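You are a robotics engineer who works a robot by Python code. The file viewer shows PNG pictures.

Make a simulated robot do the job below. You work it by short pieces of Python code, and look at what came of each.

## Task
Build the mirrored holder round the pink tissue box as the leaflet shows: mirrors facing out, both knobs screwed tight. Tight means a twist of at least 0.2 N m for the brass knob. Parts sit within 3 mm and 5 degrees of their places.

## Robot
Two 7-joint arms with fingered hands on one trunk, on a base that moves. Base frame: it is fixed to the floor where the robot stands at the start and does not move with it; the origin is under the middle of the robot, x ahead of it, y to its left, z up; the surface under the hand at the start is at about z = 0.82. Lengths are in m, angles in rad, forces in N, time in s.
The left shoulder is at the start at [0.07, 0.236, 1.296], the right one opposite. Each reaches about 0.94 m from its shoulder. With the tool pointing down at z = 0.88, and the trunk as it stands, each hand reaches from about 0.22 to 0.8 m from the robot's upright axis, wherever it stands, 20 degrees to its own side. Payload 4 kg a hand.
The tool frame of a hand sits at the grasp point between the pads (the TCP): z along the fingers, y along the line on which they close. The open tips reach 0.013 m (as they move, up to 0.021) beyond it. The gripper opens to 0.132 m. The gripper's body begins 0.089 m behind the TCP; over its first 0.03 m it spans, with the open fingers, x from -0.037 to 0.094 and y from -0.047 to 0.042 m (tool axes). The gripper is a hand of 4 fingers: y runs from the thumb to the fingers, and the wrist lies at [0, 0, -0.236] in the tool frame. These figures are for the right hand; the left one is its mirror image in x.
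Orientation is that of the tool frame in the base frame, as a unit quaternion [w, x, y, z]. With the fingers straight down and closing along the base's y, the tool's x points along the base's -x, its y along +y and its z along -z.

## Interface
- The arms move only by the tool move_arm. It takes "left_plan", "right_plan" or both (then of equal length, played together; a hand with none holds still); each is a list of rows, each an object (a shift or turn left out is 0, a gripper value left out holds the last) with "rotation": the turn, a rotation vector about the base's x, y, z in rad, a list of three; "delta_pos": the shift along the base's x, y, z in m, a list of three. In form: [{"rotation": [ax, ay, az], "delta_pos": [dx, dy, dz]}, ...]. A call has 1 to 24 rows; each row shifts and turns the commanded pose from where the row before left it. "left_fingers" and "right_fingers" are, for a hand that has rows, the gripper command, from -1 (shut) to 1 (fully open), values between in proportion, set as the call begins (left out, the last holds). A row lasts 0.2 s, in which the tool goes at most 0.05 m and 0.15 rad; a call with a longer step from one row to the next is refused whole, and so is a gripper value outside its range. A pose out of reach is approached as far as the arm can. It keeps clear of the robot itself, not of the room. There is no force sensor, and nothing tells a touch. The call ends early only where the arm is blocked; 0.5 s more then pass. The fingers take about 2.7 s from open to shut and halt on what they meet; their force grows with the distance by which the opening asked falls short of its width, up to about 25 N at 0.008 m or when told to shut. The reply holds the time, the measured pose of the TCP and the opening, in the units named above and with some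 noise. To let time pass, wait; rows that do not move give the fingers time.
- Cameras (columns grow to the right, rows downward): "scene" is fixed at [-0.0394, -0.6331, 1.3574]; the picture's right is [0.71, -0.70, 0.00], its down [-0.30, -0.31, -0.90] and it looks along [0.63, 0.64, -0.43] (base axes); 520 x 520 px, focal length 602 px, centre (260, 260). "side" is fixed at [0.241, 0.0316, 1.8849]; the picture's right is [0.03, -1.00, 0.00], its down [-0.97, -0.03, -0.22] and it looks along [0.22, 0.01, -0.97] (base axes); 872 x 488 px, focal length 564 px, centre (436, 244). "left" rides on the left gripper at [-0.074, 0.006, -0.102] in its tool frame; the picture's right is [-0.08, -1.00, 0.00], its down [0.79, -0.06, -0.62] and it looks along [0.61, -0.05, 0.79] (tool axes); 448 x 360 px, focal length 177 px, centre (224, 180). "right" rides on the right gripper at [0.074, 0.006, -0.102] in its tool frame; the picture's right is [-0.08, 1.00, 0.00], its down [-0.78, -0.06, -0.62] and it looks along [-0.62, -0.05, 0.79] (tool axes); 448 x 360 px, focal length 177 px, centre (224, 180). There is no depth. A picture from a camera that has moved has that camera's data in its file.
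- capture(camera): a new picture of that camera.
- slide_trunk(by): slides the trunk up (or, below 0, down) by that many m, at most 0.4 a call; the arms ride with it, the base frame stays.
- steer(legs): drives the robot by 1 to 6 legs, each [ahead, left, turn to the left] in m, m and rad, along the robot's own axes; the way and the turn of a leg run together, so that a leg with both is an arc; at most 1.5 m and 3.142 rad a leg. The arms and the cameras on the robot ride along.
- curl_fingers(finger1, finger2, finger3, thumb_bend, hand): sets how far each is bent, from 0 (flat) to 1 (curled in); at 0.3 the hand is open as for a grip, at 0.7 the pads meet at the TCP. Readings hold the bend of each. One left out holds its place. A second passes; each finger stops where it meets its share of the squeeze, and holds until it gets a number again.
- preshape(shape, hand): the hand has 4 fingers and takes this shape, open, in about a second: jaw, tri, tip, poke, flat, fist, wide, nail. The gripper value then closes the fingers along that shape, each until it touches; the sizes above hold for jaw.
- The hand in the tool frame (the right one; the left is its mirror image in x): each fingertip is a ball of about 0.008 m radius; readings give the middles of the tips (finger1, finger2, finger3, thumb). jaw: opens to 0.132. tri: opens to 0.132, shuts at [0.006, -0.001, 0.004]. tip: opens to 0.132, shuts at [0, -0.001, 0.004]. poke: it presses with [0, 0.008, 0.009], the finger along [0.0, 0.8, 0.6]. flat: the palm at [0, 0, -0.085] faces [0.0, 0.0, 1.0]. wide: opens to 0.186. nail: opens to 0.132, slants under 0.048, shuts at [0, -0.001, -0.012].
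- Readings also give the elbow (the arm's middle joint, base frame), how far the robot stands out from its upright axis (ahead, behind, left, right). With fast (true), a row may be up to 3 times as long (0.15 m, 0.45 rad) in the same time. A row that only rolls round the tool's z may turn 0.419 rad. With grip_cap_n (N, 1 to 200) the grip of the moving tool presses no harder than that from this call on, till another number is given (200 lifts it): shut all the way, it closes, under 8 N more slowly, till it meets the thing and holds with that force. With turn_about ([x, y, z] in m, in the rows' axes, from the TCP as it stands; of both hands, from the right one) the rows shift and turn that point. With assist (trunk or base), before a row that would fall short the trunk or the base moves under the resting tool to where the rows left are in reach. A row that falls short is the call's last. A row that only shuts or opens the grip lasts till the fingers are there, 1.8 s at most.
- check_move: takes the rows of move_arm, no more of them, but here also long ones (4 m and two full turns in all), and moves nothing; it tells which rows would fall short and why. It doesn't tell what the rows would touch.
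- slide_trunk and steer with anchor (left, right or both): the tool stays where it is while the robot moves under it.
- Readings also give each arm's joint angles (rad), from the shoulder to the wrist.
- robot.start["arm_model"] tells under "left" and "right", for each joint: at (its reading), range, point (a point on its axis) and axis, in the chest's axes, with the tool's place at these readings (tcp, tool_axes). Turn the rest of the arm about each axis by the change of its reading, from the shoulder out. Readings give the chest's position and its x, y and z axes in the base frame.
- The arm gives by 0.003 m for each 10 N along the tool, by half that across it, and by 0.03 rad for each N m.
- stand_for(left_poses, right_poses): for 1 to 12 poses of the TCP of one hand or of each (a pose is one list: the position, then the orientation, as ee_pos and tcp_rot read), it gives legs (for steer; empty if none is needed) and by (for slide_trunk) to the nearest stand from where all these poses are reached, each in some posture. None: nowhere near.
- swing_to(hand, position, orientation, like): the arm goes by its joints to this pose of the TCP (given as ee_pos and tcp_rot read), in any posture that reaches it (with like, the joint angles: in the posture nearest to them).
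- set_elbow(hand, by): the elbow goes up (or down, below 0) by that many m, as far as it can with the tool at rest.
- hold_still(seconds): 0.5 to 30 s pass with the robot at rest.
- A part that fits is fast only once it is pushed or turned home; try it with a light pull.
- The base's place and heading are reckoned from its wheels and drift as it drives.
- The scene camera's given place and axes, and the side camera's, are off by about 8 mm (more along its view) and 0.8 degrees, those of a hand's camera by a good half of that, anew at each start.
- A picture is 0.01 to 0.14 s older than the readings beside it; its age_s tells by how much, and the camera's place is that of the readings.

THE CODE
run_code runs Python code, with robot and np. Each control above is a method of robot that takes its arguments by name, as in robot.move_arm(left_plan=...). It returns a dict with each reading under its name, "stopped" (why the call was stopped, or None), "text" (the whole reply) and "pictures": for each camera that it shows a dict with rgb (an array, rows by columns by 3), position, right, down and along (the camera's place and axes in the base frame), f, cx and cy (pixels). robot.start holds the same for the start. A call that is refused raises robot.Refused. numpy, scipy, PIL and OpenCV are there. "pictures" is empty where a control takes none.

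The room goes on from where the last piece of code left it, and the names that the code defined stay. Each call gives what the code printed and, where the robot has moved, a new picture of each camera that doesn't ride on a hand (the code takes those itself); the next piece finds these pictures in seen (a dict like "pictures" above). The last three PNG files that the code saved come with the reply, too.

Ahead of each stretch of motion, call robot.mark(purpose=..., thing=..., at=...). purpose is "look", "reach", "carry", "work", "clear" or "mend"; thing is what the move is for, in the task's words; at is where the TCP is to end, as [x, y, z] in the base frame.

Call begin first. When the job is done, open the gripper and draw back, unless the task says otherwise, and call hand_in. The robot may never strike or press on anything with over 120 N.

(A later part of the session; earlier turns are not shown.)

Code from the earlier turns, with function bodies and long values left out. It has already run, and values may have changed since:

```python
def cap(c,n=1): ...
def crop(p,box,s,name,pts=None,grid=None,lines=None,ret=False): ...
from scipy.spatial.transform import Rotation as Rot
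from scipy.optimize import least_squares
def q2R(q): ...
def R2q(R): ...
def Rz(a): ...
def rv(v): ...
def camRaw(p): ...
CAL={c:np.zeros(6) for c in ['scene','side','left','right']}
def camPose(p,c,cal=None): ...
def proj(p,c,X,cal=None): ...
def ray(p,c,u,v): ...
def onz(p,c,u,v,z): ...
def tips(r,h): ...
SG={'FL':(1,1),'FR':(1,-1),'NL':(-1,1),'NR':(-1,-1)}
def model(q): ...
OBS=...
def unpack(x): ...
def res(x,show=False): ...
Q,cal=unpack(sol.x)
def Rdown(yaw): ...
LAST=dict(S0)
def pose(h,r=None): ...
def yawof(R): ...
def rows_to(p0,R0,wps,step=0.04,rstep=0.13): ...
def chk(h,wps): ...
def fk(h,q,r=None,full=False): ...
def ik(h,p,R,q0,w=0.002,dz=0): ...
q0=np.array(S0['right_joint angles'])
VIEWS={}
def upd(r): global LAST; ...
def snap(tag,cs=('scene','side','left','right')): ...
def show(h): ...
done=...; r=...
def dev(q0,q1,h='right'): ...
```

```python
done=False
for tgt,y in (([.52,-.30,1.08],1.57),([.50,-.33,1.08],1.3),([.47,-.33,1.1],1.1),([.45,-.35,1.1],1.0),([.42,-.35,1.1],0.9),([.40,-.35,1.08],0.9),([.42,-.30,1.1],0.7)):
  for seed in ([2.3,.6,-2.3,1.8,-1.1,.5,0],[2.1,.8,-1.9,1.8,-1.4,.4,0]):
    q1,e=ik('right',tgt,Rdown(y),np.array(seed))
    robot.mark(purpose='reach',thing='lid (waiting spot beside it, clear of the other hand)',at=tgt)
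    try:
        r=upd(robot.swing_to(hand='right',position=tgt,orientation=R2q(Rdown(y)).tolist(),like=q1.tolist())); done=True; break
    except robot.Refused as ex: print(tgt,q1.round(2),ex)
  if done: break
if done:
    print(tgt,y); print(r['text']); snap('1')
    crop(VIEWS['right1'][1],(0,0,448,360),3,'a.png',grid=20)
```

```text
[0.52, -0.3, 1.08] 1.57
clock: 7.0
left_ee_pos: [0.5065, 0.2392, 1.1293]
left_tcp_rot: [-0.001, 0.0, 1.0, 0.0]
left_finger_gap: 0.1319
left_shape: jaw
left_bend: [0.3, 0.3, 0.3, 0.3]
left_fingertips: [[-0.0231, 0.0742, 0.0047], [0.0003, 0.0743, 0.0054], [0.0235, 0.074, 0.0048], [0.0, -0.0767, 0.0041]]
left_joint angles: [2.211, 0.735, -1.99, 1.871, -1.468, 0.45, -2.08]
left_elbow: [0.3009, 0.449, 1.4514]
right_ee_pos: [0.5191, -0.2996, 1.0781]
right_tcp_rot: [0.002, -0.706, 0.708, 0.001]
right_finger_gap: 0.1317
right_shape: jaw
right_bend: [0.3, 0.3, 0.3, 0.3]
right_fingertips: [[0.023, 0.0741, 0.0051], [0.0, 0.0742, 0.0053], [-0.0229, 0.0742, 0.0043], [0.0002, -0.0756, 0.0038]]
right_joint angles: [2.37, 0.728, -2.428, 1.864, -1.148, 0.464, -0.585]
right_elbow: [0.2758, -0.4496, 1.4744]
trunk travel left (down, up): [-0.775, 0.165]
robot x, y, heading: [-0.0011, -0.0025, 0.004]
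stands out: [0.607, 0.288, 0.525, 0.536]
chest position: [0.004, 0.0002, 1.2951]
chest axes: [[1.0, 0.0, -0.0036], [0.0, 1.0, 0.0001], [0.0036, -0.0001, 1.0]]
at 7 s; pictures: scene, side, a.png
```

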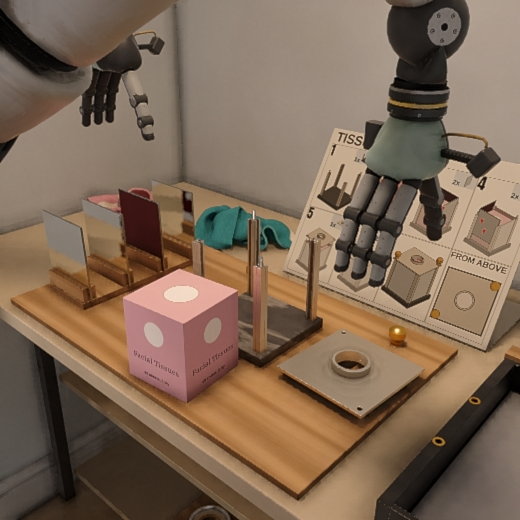

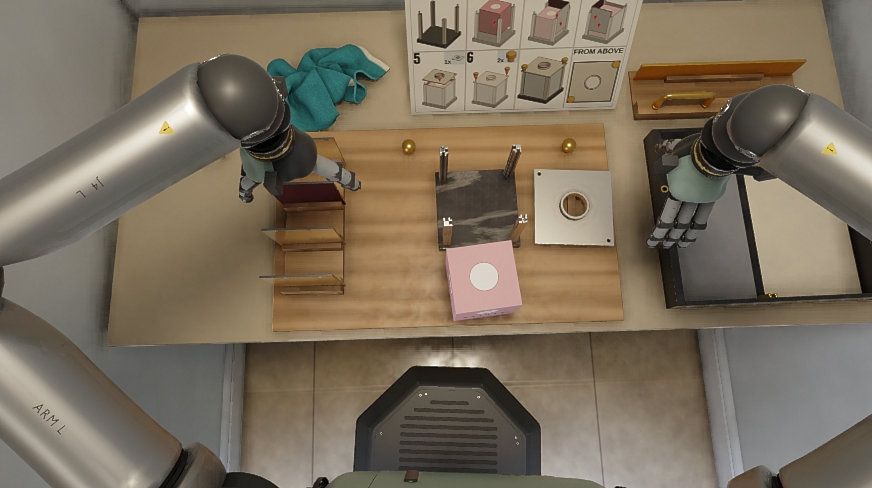

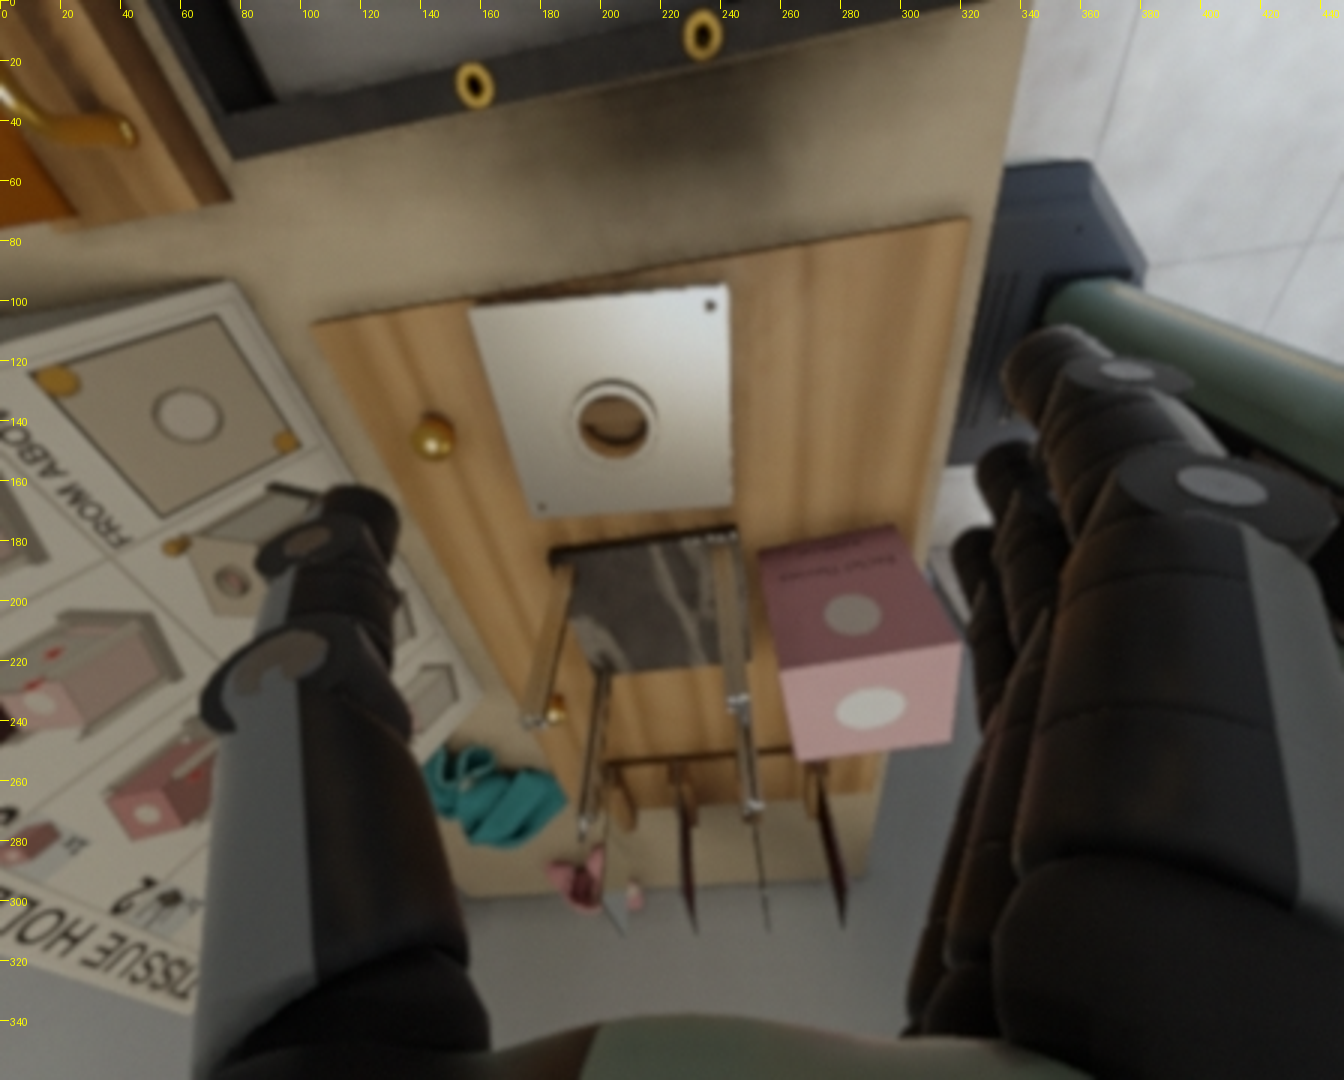

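```python
from scipy.interpolate import CubicSpline, PchipInterpolator
CMD={h:pose(h) for h in('left','right')}
def path_rows(p0,R0,wps,vmax=0.04,wmax=0.13,ease=True,smooth=True):
    # wps: list of (pos,R); flowing path through them
    P=np.array([p0]+[w[0] for w in wps],float); Rs=[R0]+[w[1] for w in wps]
    A=[np.zeros(3)]+[Rot.from_matrix(Rs[i+1]@Rs[i].T).as_rotvec() for i in range(len(wps))]
    T=np.r_[0,np.cumsum([max(np.linalg.norm(P[i+1]-P[i])/vmax,np.linalg.norm(A[i+1])/wmax,1e-3) for i in range(len(wps))])]
    fP=PchipInterpolator(T,P) if smooth and len(wps)>1 else (lambda t:np.array([np.interp(t,T,P[:,k]) for k in range(3)]).T)
    def fR(t):
        i=min(np.searchsorted(T,t,side='right')-1,len(wps)-1); return rv(A[i+1]*(t-T[i])/(T[i+1]-T[i]))@Rs[i]
    n=max(1,int(np.ceil(T[-1]+(1 if ease and T[-1]>1.5 else 0))))
    while True:
        w=np.ones(n)
        if ease and n>2: w[0]=w[-1]=.5
        ts=np.r_[0,np.cumsum(w)]/w.sum()*T[-1]
        Ps=fP(ts); RR=[fR(t) for t in ts]
        rows=[dict(delta_pos=(Ps[i+1]-Ps[i]).tolist(),rotation=Rot.from_matrix(RR[i+1]@RR[i].T).as_rotvec().tolist()) for i in range(n)]
        if all(np.linalg.norm(r['delta_pos'])<.0495 and np.linalg.norm(r['rotation'])<.149 for r in rows): return rows
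        n+=1
def go(h,wps,fing=None,frm='meas',check=True,vmax=.04,wmax=.13,smooth=True,**kw):
    p0,R0=pose(h) if frm=='meas' else CMD[h]
    rows=path_rows(p0,R0,wps,vmax,wmax,smooth=smooth)
    if check:
        for i in range(0,1):
            t=robot.check_move(**{h+'_plan':rows[:24]})['text']
            if 'every row' not in t: print('CHECK:',t); return None
    for i in range(0,len(rows),24):
        a={h+'_plan':rows[i:i+24]}
        if fing is not None: a[h+'_fingers']=fing
        r=upd(robot.move_arm(**a,**kw))
        if r['stopped']: print('STOPPED',r['stopped'],r['text']); break
    CMD[h]=(np.array(wps[-1][0],float),wps[-1][1])
    p,R=pose(h); print(len(rows),'rows; err mm',(p-CMD[h][0])*1000,'mrad',1000*Rot.from_matrix(R@CMD[h][1].T).as_rotvec()); show(h)
    return r
robot.mark(purpose='reach',thing='pink tissue box',at=[.407,-.039,.94])
r=go('left',[([.425,.02,1.07],Rdown(.14)),([.407,-.039,1.015],Rdown(.166))])
print(r['text']); print(r['pictures'].keys())
snap('2')
crop(VIEWS['left2'][1],(0,0,448,360),3,'a.png',grid=20)
```

```text
10 rows; err mm [-1.6 -0.6  0.4] mrad [-1.661  -4.1509 -3.8686]
left [ 0.4054 -0.0396  1.0154] yaw 0.1621 z [ 0.0041 -0.0017 -1.    ] gap 0.132 q [2.018, 0.07, -1.918, 1.95, -1.117, 0.295, -1.108] t 10.2 stopped None
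clock: 10.2
left_ee_pos: [0.4054, -0.0396, 1.0154]
left_tcp_rot: [0.002, -0.081, 0.997, -0.001]
left_finger_gap: 0.132
left_shape: jaw
left_bend: [0.3, 0.3, 0.3, 0.3]
left_fingertips: [[-0.0231, 0.0742, 0.0047], [0.0003, 0.0743, 0.0054], [0.0235, 0.074, 0.0048], [0.0, -0.0767, 0.0041]]
left_joint angles: [2.018, 0.07, -1.918, 1.95, -1.117, 0.295, -1.108]
left_elbow: [0.3863, 0.2311, 1.4365]
right_ee_pos: [0.5202, -0.2999, 1.0792]
right_tcp_rot: [0.002, -0.706, 0.708, 0.001]
right_finger_gap: 0.1317
right_shape: jaw
right_bend: [0.3, 0.3, 0.3, 0.3]
right_fingertips: [[0.023, 0.0741, 0.0051], [0.0, 0.0742, 0.0053], [-0.0229, 0.0742, 0.0043], [0.0002, -0.0756, 0.0038]]
right_joint angles: [2.372, 0.728, -2.426, 1.866, -1.15, 0.466, -0.583]
right_elbow: [0.2783, -0.4501, 1.4744]
left joints allow a turn about the tool's z of: [2.094, -4.189]
trunk travel left (down, up): [-0.775, 0.165]
robot x, y, heading: [-0.0011, -0.0025, 0.004]
stands out: [0.607, 0.288, 0.304, 0.538]
chest position: [0.0048, -0.0014, 1.2953]
chest axes: [[1.0, 0.0, -0.0035], [0.0, 1.0, 0.0012], [0.0035, -0.0012, 1.0]]
dict_keys([])
at 10 s; pictures: scene, side, a.png
```

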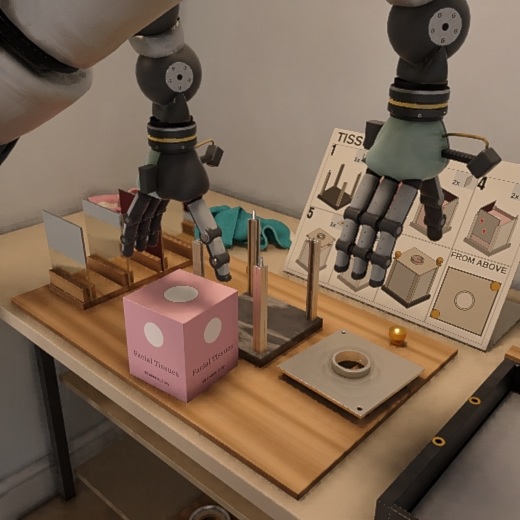

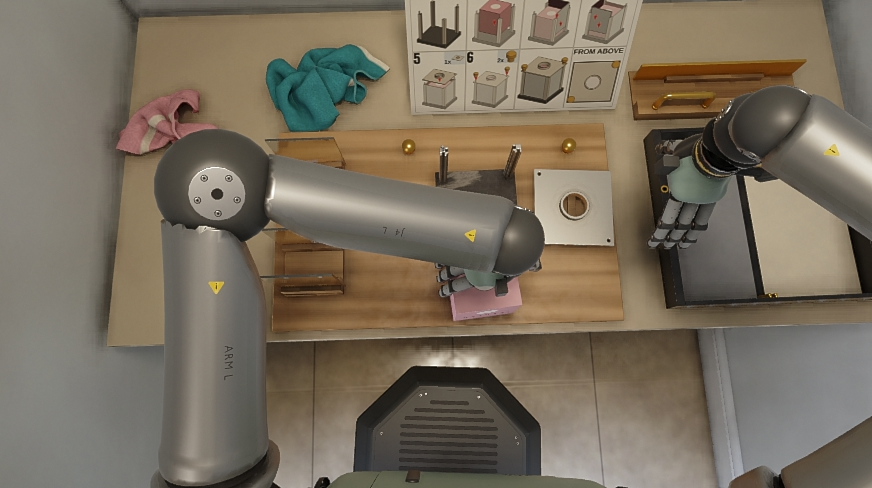

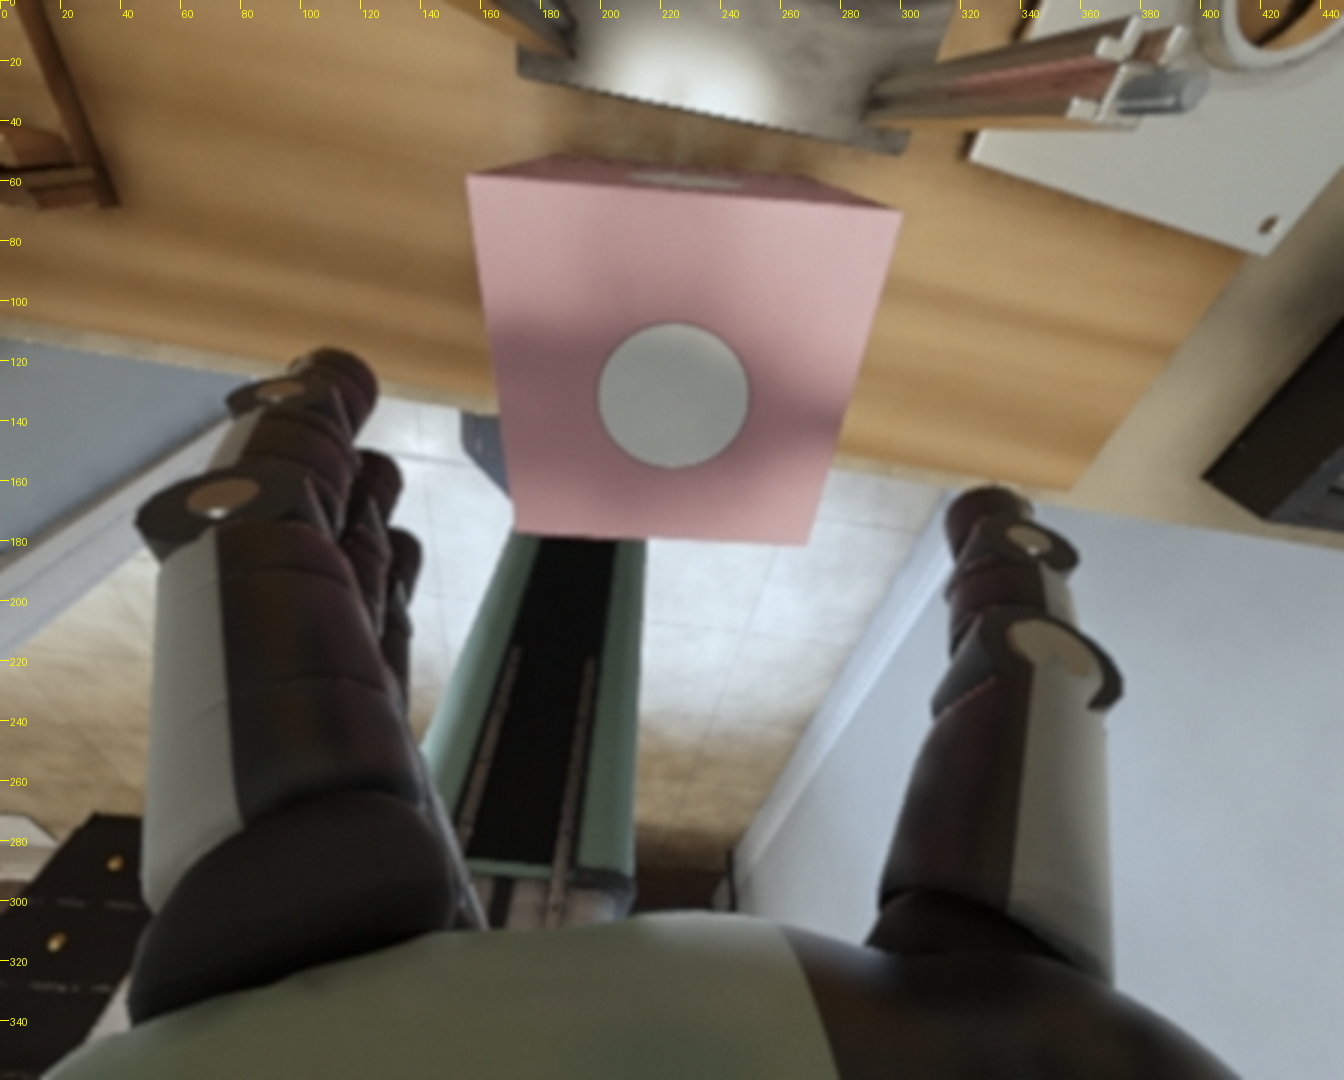

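```python
crop(VIEWS['left2'][1],(340,0,420,60),16,'a.png',grid=5)
crop(VIEWS['left2'][1],(140,0,330,190),6,'b.png',grid=10)
crop(VIEWS['right1'][1],(130,80,330,320),5.5,'c.png',grid=10)
```

```text
at 10 s; pictures: a.png, b.png, c.png
```

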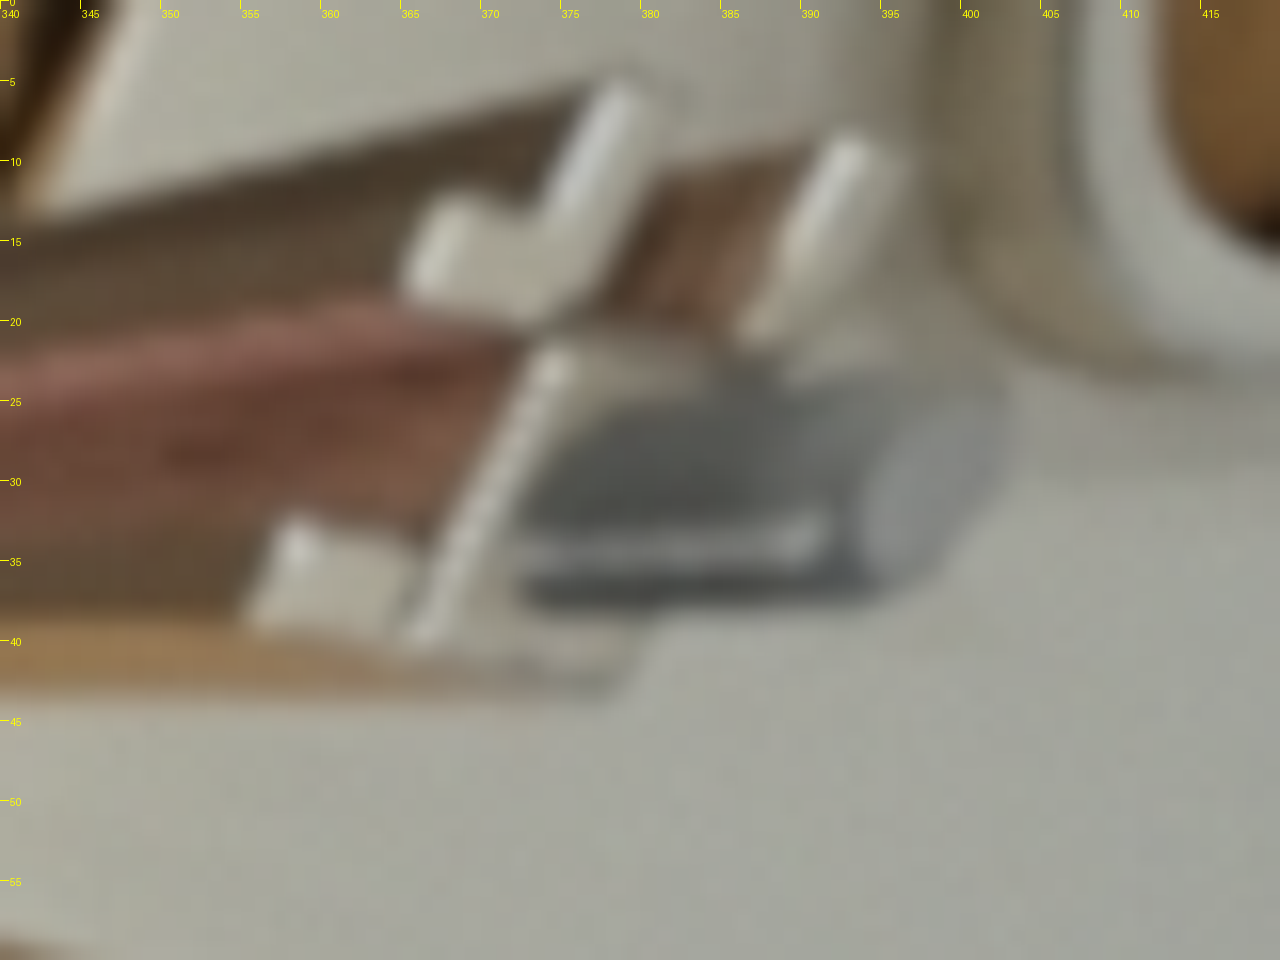

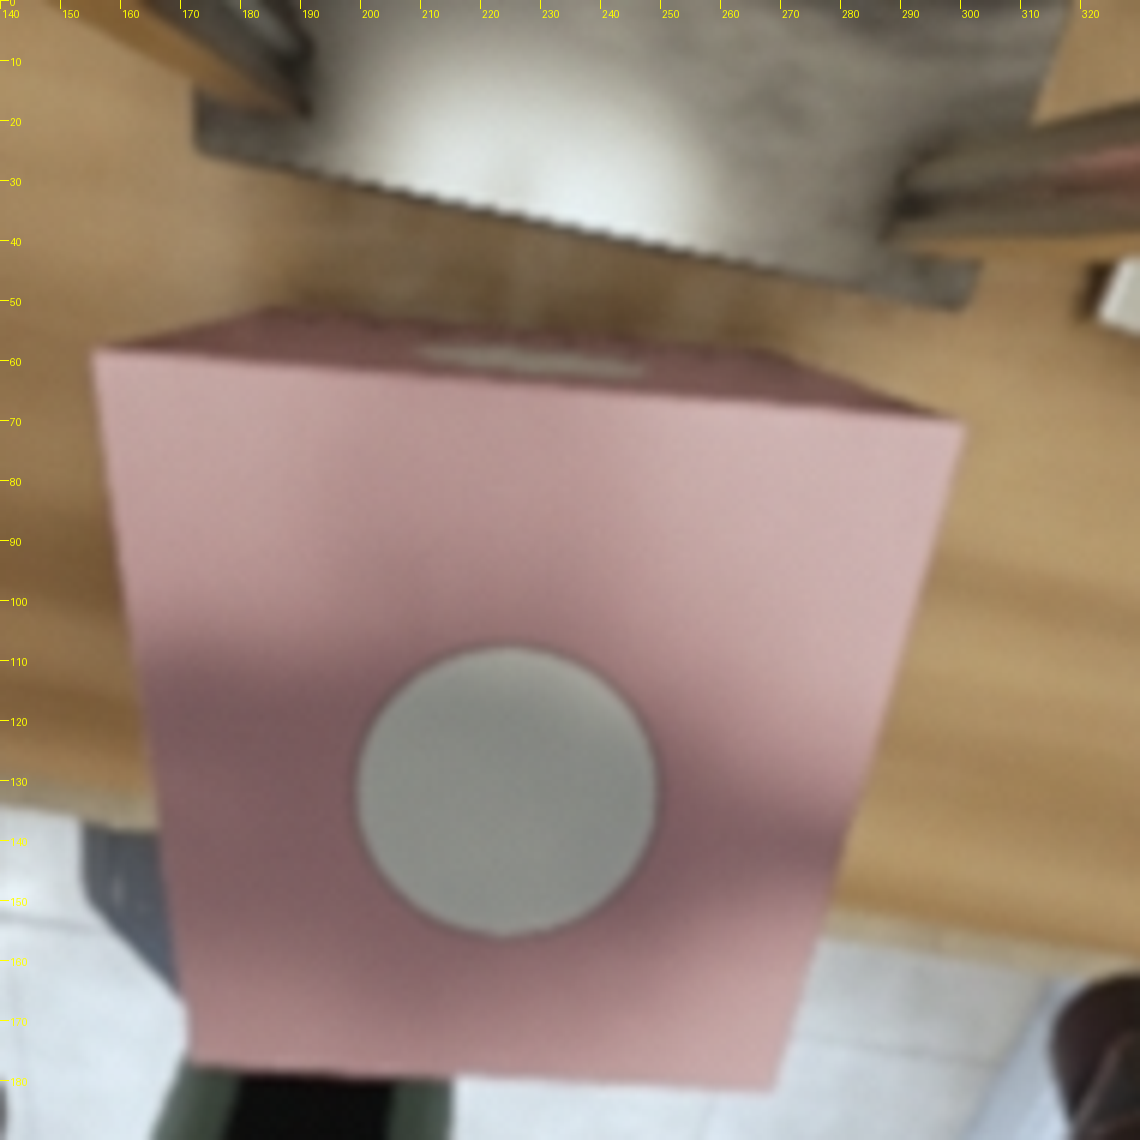

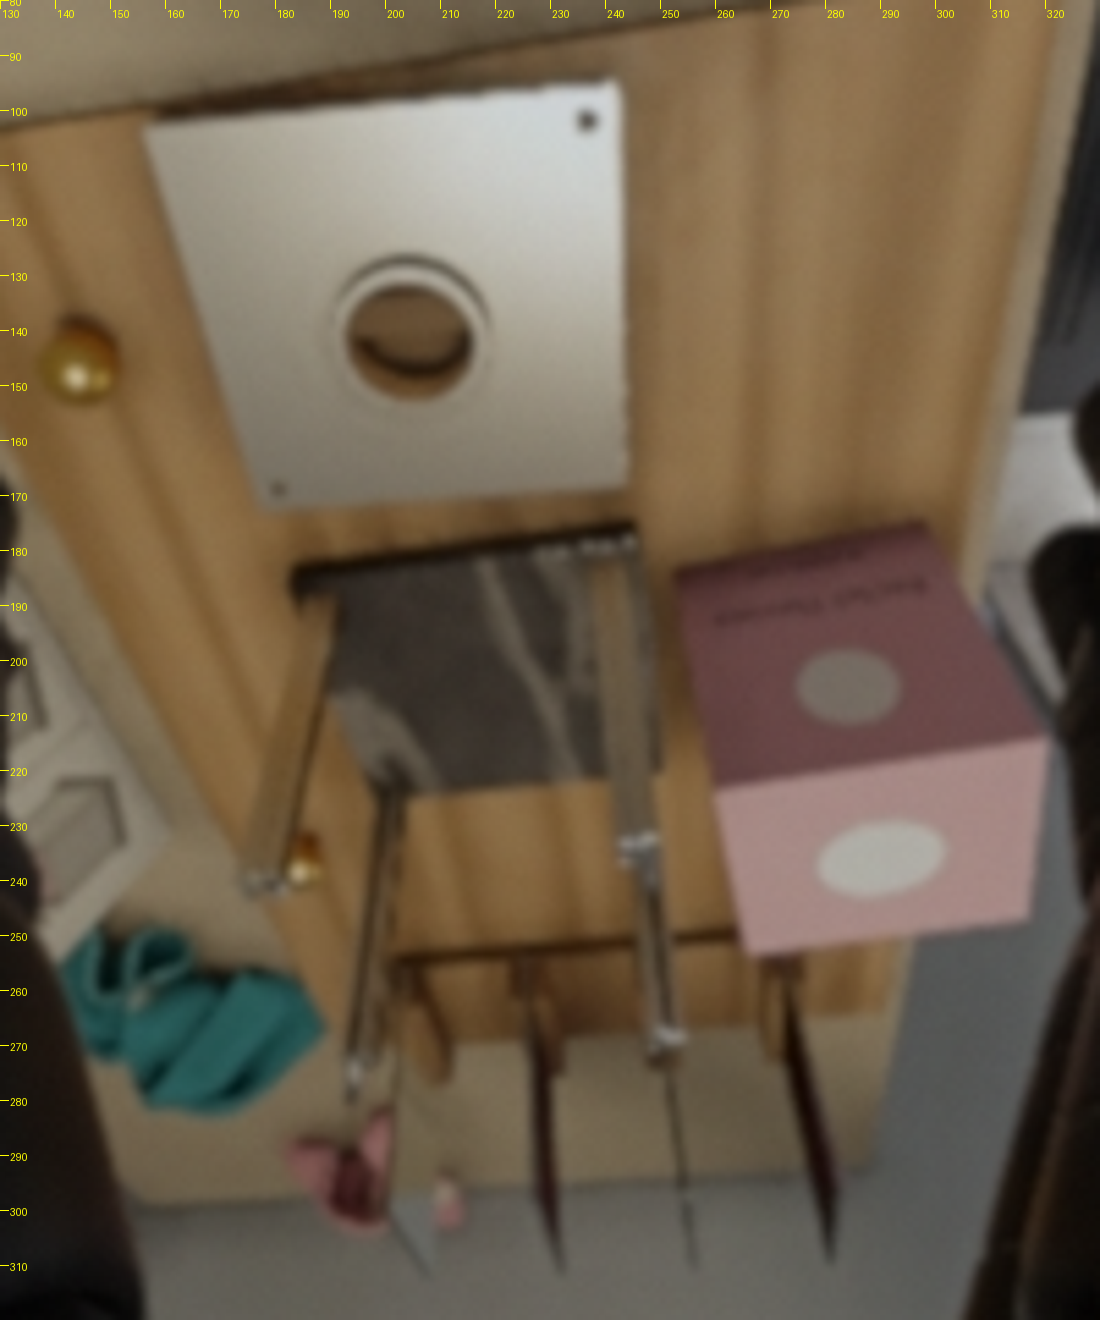

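```python
from scipy.ndimage import map_coordinates, gaussian_filter1d
def edge_pts(p,a,b,t0=.1,t1=.9,w=2.0,sign=0,chan=None):
    a,b=np.array(a,float),np.array(b,float); L=np.linalg.norm(b-a); d=(b-a)/L; n=np.array([-d[1],d[0]])
    im=p['rgb'].astype(float); s=np.arange(-w-1.5,w+1.51,.1)
    N=max(2,min(6,int(L*(t1-t0)/10))); out=[]
    for k in range(N):
        ta,tb=t0+(t1-t0)*k/N,t0+(t1-t0)*(k+1)/N
        ts=np.linspace(ta,tb,max(3,int(L*(tb-ta))))
        G=a+ts[:,None,None]*(b-a)+s[None,:,None]*n
        if G[...,0].min()<1 or G[...,1].min()<1 or G[...,0].max()>im.shape[1]-1 or G[...,1].max()>im.shape[0]-1: continue
        prof=np.stack([map_coordinates(im[...,c],[G[...,1]-.5,G[...,0]-.5],order=1).mean(0) for c in range(3)],1)
        g=gaussian_filter1d(prof,5,axis=0,order=1,mode='nearest')*10
        m=np.linalg.norm(g,axis=1) if not sign else sign*g.sum(1)/1.7
        ok=np.abs(s)<=w; i=np.argmax(np.where(ok,m,-1e9))
        if abs(s[i])>w-.15 or m[i]<6: continue
        off=s[i]+.1*.5*(m[i-1]-m[i+1])/(m[i-1]-2*m[i]+m[i+1])
        out.append(a+(ta+tb)/2*(b-a)+off*n)
    return np.array(out).reshape(-1,2)
Q.update(pz=0.158,c1=.068,s1=.0655,s0=.0605,i0=.058,c0=.0605,l=.055,bw2=Q['bw'],zd=0.)
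def model(q):
    M={}
    def sq(n,x,y,a,h,z,h2=None):
        R=Rz(a)
        for k,(i,j) in SG.items(): M[n+k]=np.array([x,y,z])+R@np.array([i*h,j*(h2 or h),0])
    sq('bt',q['bx'],q['by'],q['bya'],q['bw']/2,q['zb']+q['bh'],q['bw2']/2); sq('bb',q['bx'],q['by'],q['bya'],q['bw']/2,q['zb'],q['bw2']/2)
    A=(q['ax'],q['ay'],q['aya'])
    sq('at',*A,q['aw']/2,q['zb']+q['at']); sq('ab',*A,q['aw']/2,q['zb'])
    sq('st',*A,q['sp'],q['zb']+q['sz']); sq('sb',*A,q['sp'],q['zb']+q['pz'])
    for a,b in (('c1','c1'),('c1','l'),('s1','l'),('s0','l'),('i0','l'),('l','i0'),('l','s0'),('l','s1'),('l','c1'),('i0','i0'),('s0','c0'),('s1','c0'),('c0','s0'),('c0','s1')):
        sq(f'p{a}{b}',*A,q[a],q['zb']+q['pz'],q[b]); sq(f'f{a}{b}',*A,q[a],q['zb']+q['at'],q[b])
    sq('lt',q['lx'],q['ly'],q['lya'],q['lw']/2,q['zb']+q['lz']); sq('lh',q['lx'],q['ly'],q['lya'],q['lh'],q['zb']+q['lz'])
    for i in range(4):
        for s,n in((1,'L'),(-1,'R')):
            M[f'M{i+1}{n}']=np.array([q['mx'],q['my'],q['zb']+q['mz']])+Rz(q['mya'])@np.array([i*q['md']+q[f'm{i+1}'],s*q['mw']/2+q[f'n{i+1}'],0])
    for i,n in enumerate(['NL','NR','FR']): M['d'+n]=np.array([q[f'd{i+1}x'],q[f'd{i+1}y'],q['zb']+q['zd']])
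    for f in EXTRA: f(q,M)
    return M
EXTRA=[]
PTS=[]  # view,name,uv,sigma
TIP=[]  # view,hand,index,uv,sigma
EDG={}  # (view,a,b)->(pts,sigma)
for c,o in OBS.items():
    for k,uv in o.items():
        if k[:4] in('left','righ'): TIP.append((c+'0',k[:-1],int(k[-1]),uv,.7))
        elif (c,k) not in(('left','ltNL'),('scene','dNL'),('scene','dNR'),('scene','abNR'),('scene','abFR')): PTS.append((c+'0',k,uv,.5))
def addp(v,sig=.5,**k):
    for n,uv in k.items(): PTS.append((v,n,uv,sig))
addp('left2',.5,pc1c1NR=(378.6,43.5),pc1lNR=(355,39.3),ps1lNR=(357.8,32.3),ps0lNR=(364.8,18.8),pi0lNR=(367.8,12),pli0NR=(377.6,4.7),pls1NR=(392,8.5),pi0i0NR=(373.7,13.5),ps0c0NR=(373.3,21.3),ps1c0NR=(366.5,34.5),pc0s0NR=(377,20.5),pc0s1NR=(386,22.5),stNR=(398.3,30),
  btFL=(155.3,58),btFR=(301,70.7),btNR=(269,181.8),btNL=(171.7,176.8),bbFL=(186,51),bbFR=(266.5,58),atNL=(172.3,25.5),atNR=(301,51.8),ltNL=(322.7,53.3),ltNR=(422,85.3),lhNR=(422.7,75))
addp('right1',.5,ltFR=(156,103),ltNR=(242.5,94.7),ltNL=(244.3,168.3),ltFL=(177.3,173),lhNR=(236.7,101.8),lhFL=(180.5,168.9),abFR=(183,183),abNR=(245.6,174.7),bbFR=(252.5,183.5),bbNR=(298,174.5),btFR=(260,223.3),btNR=(320.5,214),btNL=(316.8,246.7),btFL=(266,253.8),dNR=(323,72.7),dFR=(103.7,107.7),stFL=(194,280.5))
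PRI={f'{k}{i}':(0,.001) for k in 'mn' for i in(1,2,3,4)}; PRI['zd']=(0,.0005)
def vpose(v,cal,dv):
    c,p,_=VIEWS[v]; t,R=camPose(p,c,cal)
    if v in dv:
        d=dv[v]; o=np.array(VIEWS[v][2][c+'_ee_pos']); Rr=rv(d[3:]); t=o+Rr@(t-o)+d[:3]; R=Rr@R
    return t,R,p
def pj(tRp,X):
    t,R,p=tRp; Y=(np.atleast_2d(X)-t)@R
    return np.c_[p['cx']+p['f']*Y[:,0]/Y[:,2],p['cy']+p['f']*Y[:,1]/Y[:,2]]
DV={}
def PJ(v,X): return pj(vpose(v,CAL,DV),X)
def solve(verbose=1,nfev=30):
    global SD
    keys=list(Q); cams=list(CAL)
    vs=sorted({o[0] for o in PTS}|{k[0] for k in EDG}|{o[0] for o in TIP}); hv=[v for v in vs if VIEWS[v][0] in('left','right')]
    nk=len(keys)
    def unpack(x): return dict(zip(keys,x[:nk])),{c:x[nk+6*i:nk+6*i+6] for i,c in enumerate(cams)},{v:x[nk+24+6*i:nk+30+6*i] for i,v in enumerate(hv)}
    byv={v:[o for o in PTS if o[0]==v] for v in vs}
    tp=[(o,tips(VIEWS[o[0]][2],o[1])[o[2]]) for o in TIP]
    def res(x,show=False):
        q,cal,dv=unpack(x); M=model(q); r=[]; C={v:vpose(v,cal,dv) for v in vs}
        for v,os in byv.items():
            if not os: continue
            e=pj(C[v],[M[o[1]] for o in os])-np.array([o[2] for o in os])
            r.append((e/np.array([o[3] for o in os])[:,None]).ravel())
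            if show: print(v,'rms',round(np.sqrt((e**2).mean()),2),{o[1]:tuple(np.round(ee,1).tolist()) for o,ee in zip(os,e) if np.abs(ee).max()>.8})
        for o,X in tp:
            e=pj(C[o[0]],X)[0]-o[3]; r.append(e/o[4])
            if show and np.abs(e).max()>1: print('tip',o[:3],e)
        for (v,a,b),(P,s) in EDG.items():
            A,B=pj(C[v],[M[a],M[b]]); d=(B-A)/np.linalg.norm(B-A); e=(P-A)@np.array([-d[1],d[0]]); r.append(e/s)
            if show and np.abs(e).max()>.45: print('  edge',v,a,b,e.round(1))
        for c in cams:
            s=1 if c in('scene','side') else .55
            r.append(cal[c]/(s*np.array([.005,.005,.008,.008,.008,.008])))
        for v in hv: r.append(dv[v]/np.array([.0003]*3+[.0012]*3))
        r.append(np.array([(q[k]-m)/s for k,(m,s) in PRI.items() if k in q]))
        r.append((x[:nk]-x0[:nk])/.05)
        return np.concatenate(r)
    x0=np.r_[[Q[k] for k in keys],np.concatenate([CAL[c] for c in cams]),np.concatenate([DV.get(v,np.zeros(6)) for v in hv])]
    sol=least_squares(res,x0,loss='soft_l1',x_scale=0.01,max_nfev=nfev)
    q,cal,dv=unpack(sol.x); Q.update(q); CAL.update(cal); DV.update(dv)
    SD=dict(zip(keys,np.sqrt(np.diag(np.linalg.inv(sol.jac.T@sol.jac)))))
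    if verbose: res(sol.x,True)
def pq(ks=None): print('  '.join(f'{k}={Q[k]:.4f}({SD[k]*1e3:.1f})' for k in (ks.split() if ks else Q)))
def adde(v,pairs,sig=.3,w=1.6,**kw):
    M=model(Q)
    for e in pairs:
        e=e.split(); a,b=e[:2]; t=[float(x) for x in e[2:4]] or [.1,.9]
        A,B=PJ(v,[M[a],M[b]]); P=edge_pts(VIEWS[v][1],A,B,*t,w=w,**kw)
        if len(P): EDG[(v,a,b)]=(P,sig)
        else: print('no edge',v,a,b)
solve(0)
def ring(n): return [f'{n}FL {n}FR',f'{n}FR {n}NR',f'{n}NR {n}NL',f'{n}NL {n}FL']
adde('scene0',ring('bt')+['btNL bbNL','btNR bbNR','btFR bbFR .1 .5','ltFL ltFR','ltNL ltFL'])
adde('side1',['btFL btFR','btFR btNR','btNR btNL','btNL btFL','atFL atFR .2 .8','atFR atNR .15 .6','atNL atFL','ltFL ltFR','ltFR ltNR','ltNL ltFL'])
adde('left2',ring('bt')+['atNL atNR','ltNL ltNR'])
adde('left0',['btFL btFR .5 .9','btFR btNR','btFL bbFL','btFR bbFR .1 .5'])
adde('right0',['btNR btFR','btFR btFL','btFL btNL .1 .7','ltFR ltNR','ltNL ltFL','ltFL ltFR'])
adde('right1',ring('bt')+['btFR bbFR','btNR bbNR','ltFR ltNR','ltNR ltNL','ltNL ltFL','ltFL ltFR','atFL atNL .25 .7'])
solve(); pq(); print(CAL); print(DV)
```

```text
left0 rms 0.53 {'bbNL': (0.7, 1.2), 'abFL': (-0.4, -1.0), 'abNL': (-0.9, -1.1)}
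left2 rms 0.61 {'pc0s0NR': (-1.2, -0.8), 'pc0s1NR': (-0.8, -0.5), 'btNR': (-0.2, 0.8), 'bbFL': (-1.7, 0.0), 'bbFR': (2.6, 0.4), 'atNL': (-0.1, -1.1)}
right0 rms 0.29 {'bbFR': (-0.1, 0.9)}
right1 rms 0.5 {'abFR': (-0.1, -1.5), 'abNR': (-0.2, -1.2), 'dNR': (1.3, -0.0), 'stFL': (-0.9, -0.0)}
scene0 rms 0.36 {'ltNL': (-0.9, 0.3)}
side0 rms 0.26 {'atFR': (-0.8, -0.1), 'dFR': (0.1, 0.9)}
tip ('scene0', 'right', 1) [-1.0399  0.5093]
  edge scene0 btNR bbNR [ 0.4  0.5  0.2  0.4  0.1 -0. ]
  edge side1 atFL atFR [-0.4  0.6 -0.2  0.1]
  edge side1 atFR atNR [-0.4 -0.4 -0.5]
  edge side1 atNL atFL [-0.2 -0.5 -0.3 -0.2 -0.2 -0.1]
  edge left2 btNR btNL [ 0.4  0.3  0.4 -0.6 -0.6 -0.6]
  edge left2 btNL btFL [ 0.1 -0.5  0.6 -0.2 -0.1 -0. ]
  edge left2 atNL atNR [-0.4 -0.1 -0.1 -0.  -0.1 -0.5]
  edge right1 btNR bbNR [ 0.5  1.1 -0.4]
zb=0.8365(1.1)  bx=0.4081(0.5)  by=-0.0385(0.6)  bya=0.1682(1.9)  bw=0.1115(0.3)  bh=0.1239(0.6)  ax=0.5591(0.6)  ay=-0.0321(0.6)  aya=0.0787(2.8)  aw=0.1541(0.5)  at=0.0171(0.8)  sp=0.0651(0.4)  sz=0.1723(0.8)  lx=0.5677(0.6)  ly=-0.2171(0.5)  lya=0.0023(2.1)  lw=0.1495(0.4)  lz=0.0179(0.6)  lh=0.0647(0.3)  mx=0.3951(1.1)  my=0.2704(1.2)  mya=0.0625(3.5)  md=0.0798(0.6)  mw=0.1192(0.6)  mz=0.1487(0.9)  m1=0.0002(0.9)  m2=-0.0002(0.6)  m3=-0.0002(0.7)  m4=0.0002(0.9)  n1=0.0000(0.7)  n2=0.0001(0.6)  n3=-0.0001(0.7)  n4=-0.0000(0.8)  d1x=0.3146(1.3)  d1y=0.3427(1.7)  d2x=0.3568(0.9)  d2y=-0.3107(0.8)  d3x=0.7497(1.3)  d3y=-0.2868(0.9)  pz=0.1567(0.8)  c1=0.0699(0.4)  s1=0.0672(0.3)  s0=0.0616(0.3)  i0=0.0588(0.3)  c0=0.0608(0.4)  l=0.0555(0.3)  bw2=0.1113(0.3)  zd=-0.0003(0.6)
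{'scene': array([ 0.0078, -0.0051,  0.0116,  0.0034, -0.001 , -0.0171]), 'side': array([-0.0044, -0.0042, -0.0074,  0.0039, -0.0003,  0.0014]), 'left': array([ 0.0001,  0.0031, -0.0008, -0.0008, -0.0027, -0.0003]), 'right': array([-0.0008,  0.0047,  0.0087,  0.003 , -0.006 ,  0.0013])}
{'left0': array([ 0.0001,  0.0001, -0.0003,  0.0035, -0.0006, -0.0001]), 'left2': array([-0.0001, -0.0002,  0.0003, -0.0023,  0.0004, -0.    ]), 'right0': array([-0.0002, -0.0001, -0.0001, -0.002 ,  0.0002,  0.0001]), 'right1': array([-0.0001,  0.0003,  0.0001, -0.    ,  0.0014, -0.0003])}
at 10 s; pictures: none, as the robot has not moved
```

```python
robot.mark(purpose='reach',thing='pink tissue box',at=[.408,-.038,.938])
g=np.array([.4081,-.0385,.938])+Rz(.168)@np.array([0,.001,0])
r=go('left',[(g,Rdown(.168))],frm='cmd',vmax=.028)
Z=dict(delta_pos=[0,0,0],rotation=[0,0,0])
def grip(h,v,cap=None,n=1):
    kw={h+'_plan':[Z]*n,h+'_fingers':v}
    if cap: kw['grip_cap_n']=cap
    r=upd(robot.move_arm(**kw)); show(h); print(r[h+'_bend'],r[h+'_fingertips']); return r
r=grip('left',-1,10)
snap('3')
crop(VIEWS['left3'][1],(0,0,448,360),3,'a.png',grid=20)
```

```text
4 rows; err mm [-1.7328 -0.3859  0.8   ] mrad [-1.8255 -2.1612  6.2565]
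left [ 0.4062 -0.0379  0.9388] yaw 0.1743 z [ 0.0022 -0.0018 -1.    ] gap 0.132 q [1.885, 0.021, -2.037, 1.901, -1.042, 0.15, -1.122] t 11.9 stopped None
left [ 0.4074 -0.0369  0.939 ] yaw 0.1723 z [ 0.002   0.0002 -1.    ] gap 0.1155 q [1.885, 0.021, -2.037, 1.902, -1.042, 0.15, -1.122] t 13.6 stopped None
[0.42, 0.41, 0.37, 0.31] [[-0.0233, 0.0542, 0.0047], [-0.0002, 0.0548, 0.004], [0.0235, 0.0633, 0.0051], [0.0008, -0.0762, 0.003]]
at 14 s; pictures: scene, side, a.png
```

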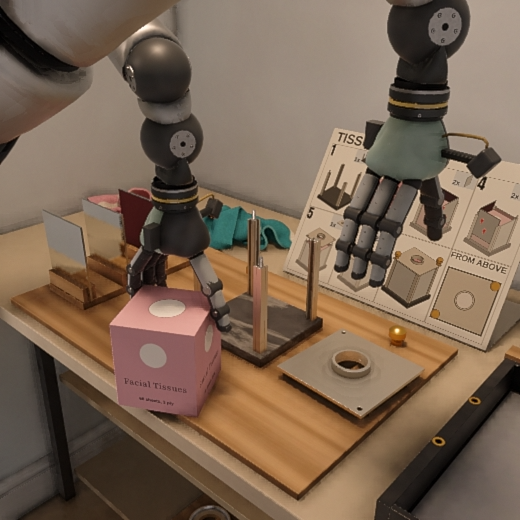

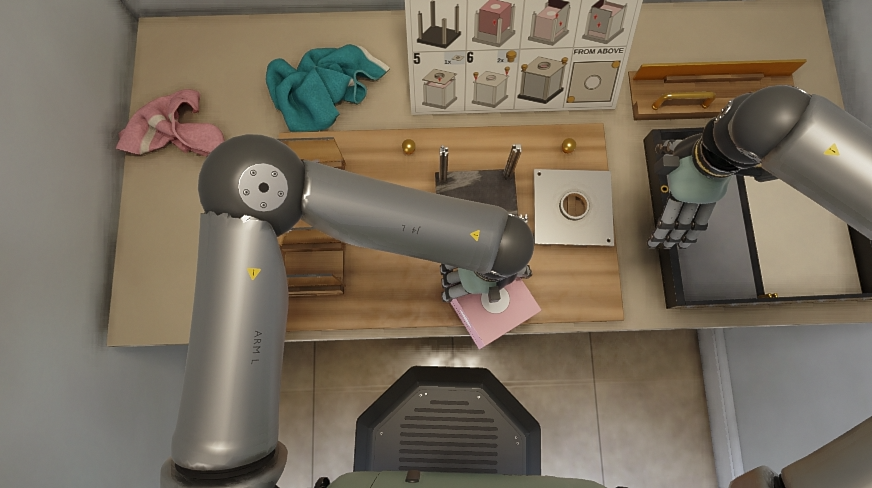

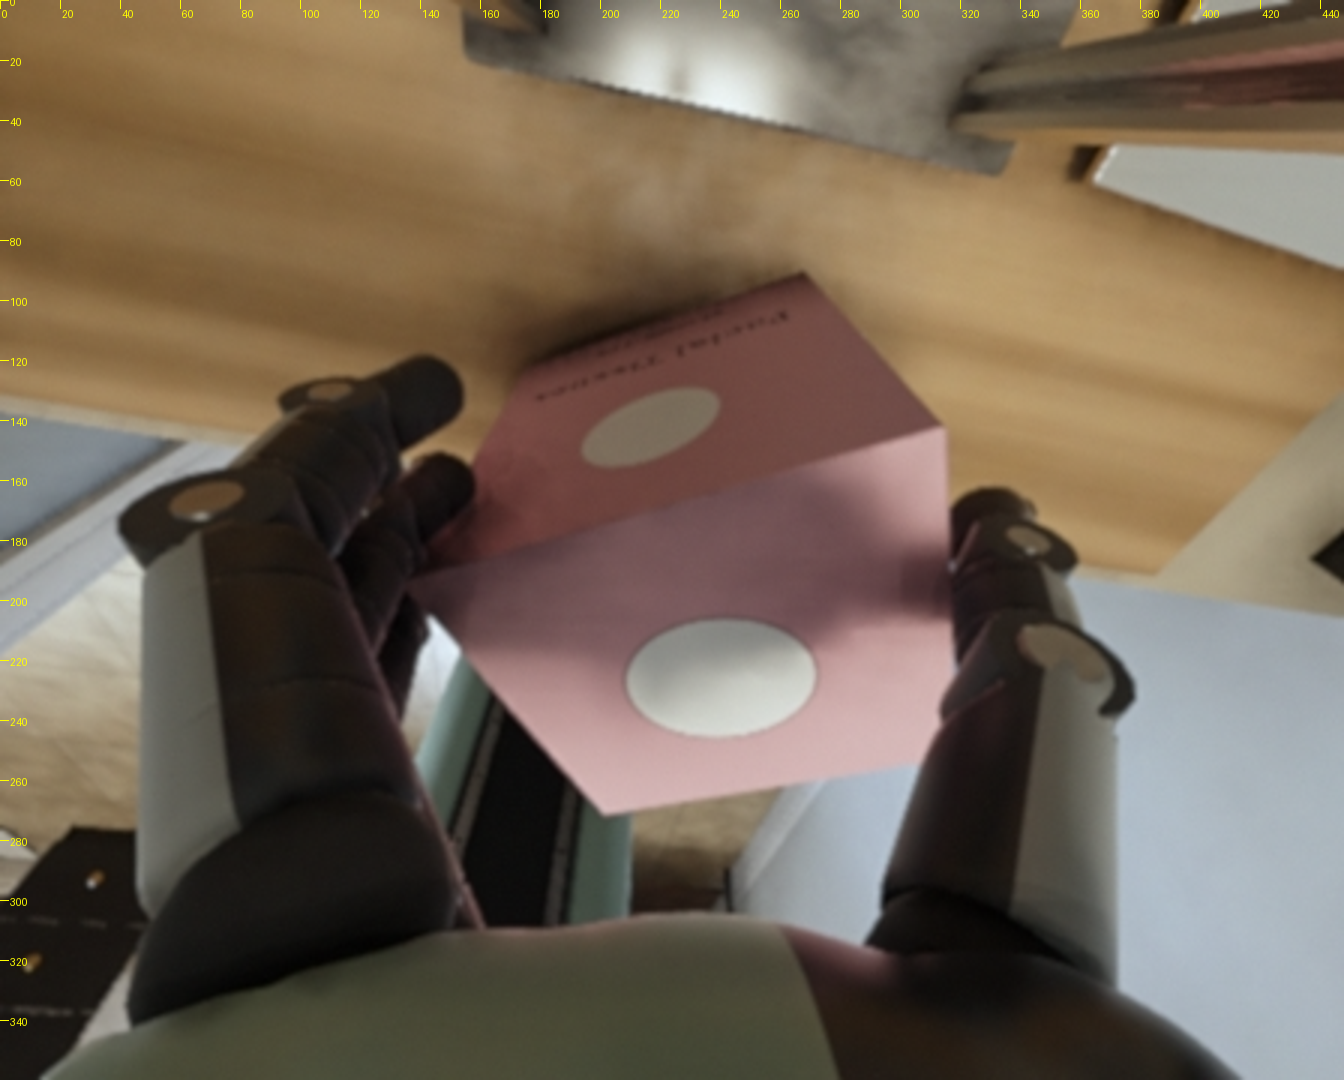

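```python
crop(VIEWS['scene3'][1],(80,240,280,440),6,'a.png',grid=10)
crop(VIEWS['side3'][1],(420,240,560,370),8,'b.png',grid=10)
crop(VIEWS['right3'][1],(230,140,360,290),8,'c.png',grid=10)
print(LAST['text'])
```

```text
clock: 13.6
left_ee_pos: [0.4074, -0.0369, 0.939]
left_tcp_rot: [0.001, -0.086, 0.996, 0.0]
left_finger_gap: 0.1155
left_shape: jaw
left_bend: [0.42, 0.41, 0.37, 0.31]
left_fingertips: [[-0.0233, 0.0542, 0.0047], [-0.0002, 0.0548, 0.004], [0.0235, 0.0633, 0.0051], [0.0008, -0.0762, 0.003]]
left_joint angles: [1.885, 0.021, -2.037, 1.902, -1.042, 0.15, -1.122]
left_elbow: [0.4044, 0.2151, 1.3878]
right_ee_pos: [0.5203, -0.2999, 1.0792]
right_tcp_rot: [0.002, -0.707, 0.707, 0.002]
right_finger_gap: 0.1317
right_shape: jaw
right_bend: [0.3, 0.3, 0.3, 0.3]
right_fingertips: [[0.023, 0.0741, 0.0051], [0.0, 0.0742, 0.0053], [-0.0229, 0.0742, 0.0043], [0.0002, -0.0756, 0.0038]]
right_joint angles: [2.37, 0.73, -2.426, 1.866, -1.148, 0.464, -0.581]
right_elbow: [0.2783, -0.4501, 1.4744]
left joints allow a turn about the tool's z of: [2.094, -4.189]
trunk travel left (down, up): [-0.775, 0.165]
robot x, y, heading: [-0.0011, -0.0025, 0.004]
stands out: [0.607, 0.288, 0.303, 0.538]
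chest position: [0.004, -0.002, 1.2958]
chest axes: [[1.0, 0.0, -0.0036], [0.0, 1.0, 0.0013], [0.0036, -0.0013, 1.0]]
at 14 s; pictures: a.png, b.png, c.png
```

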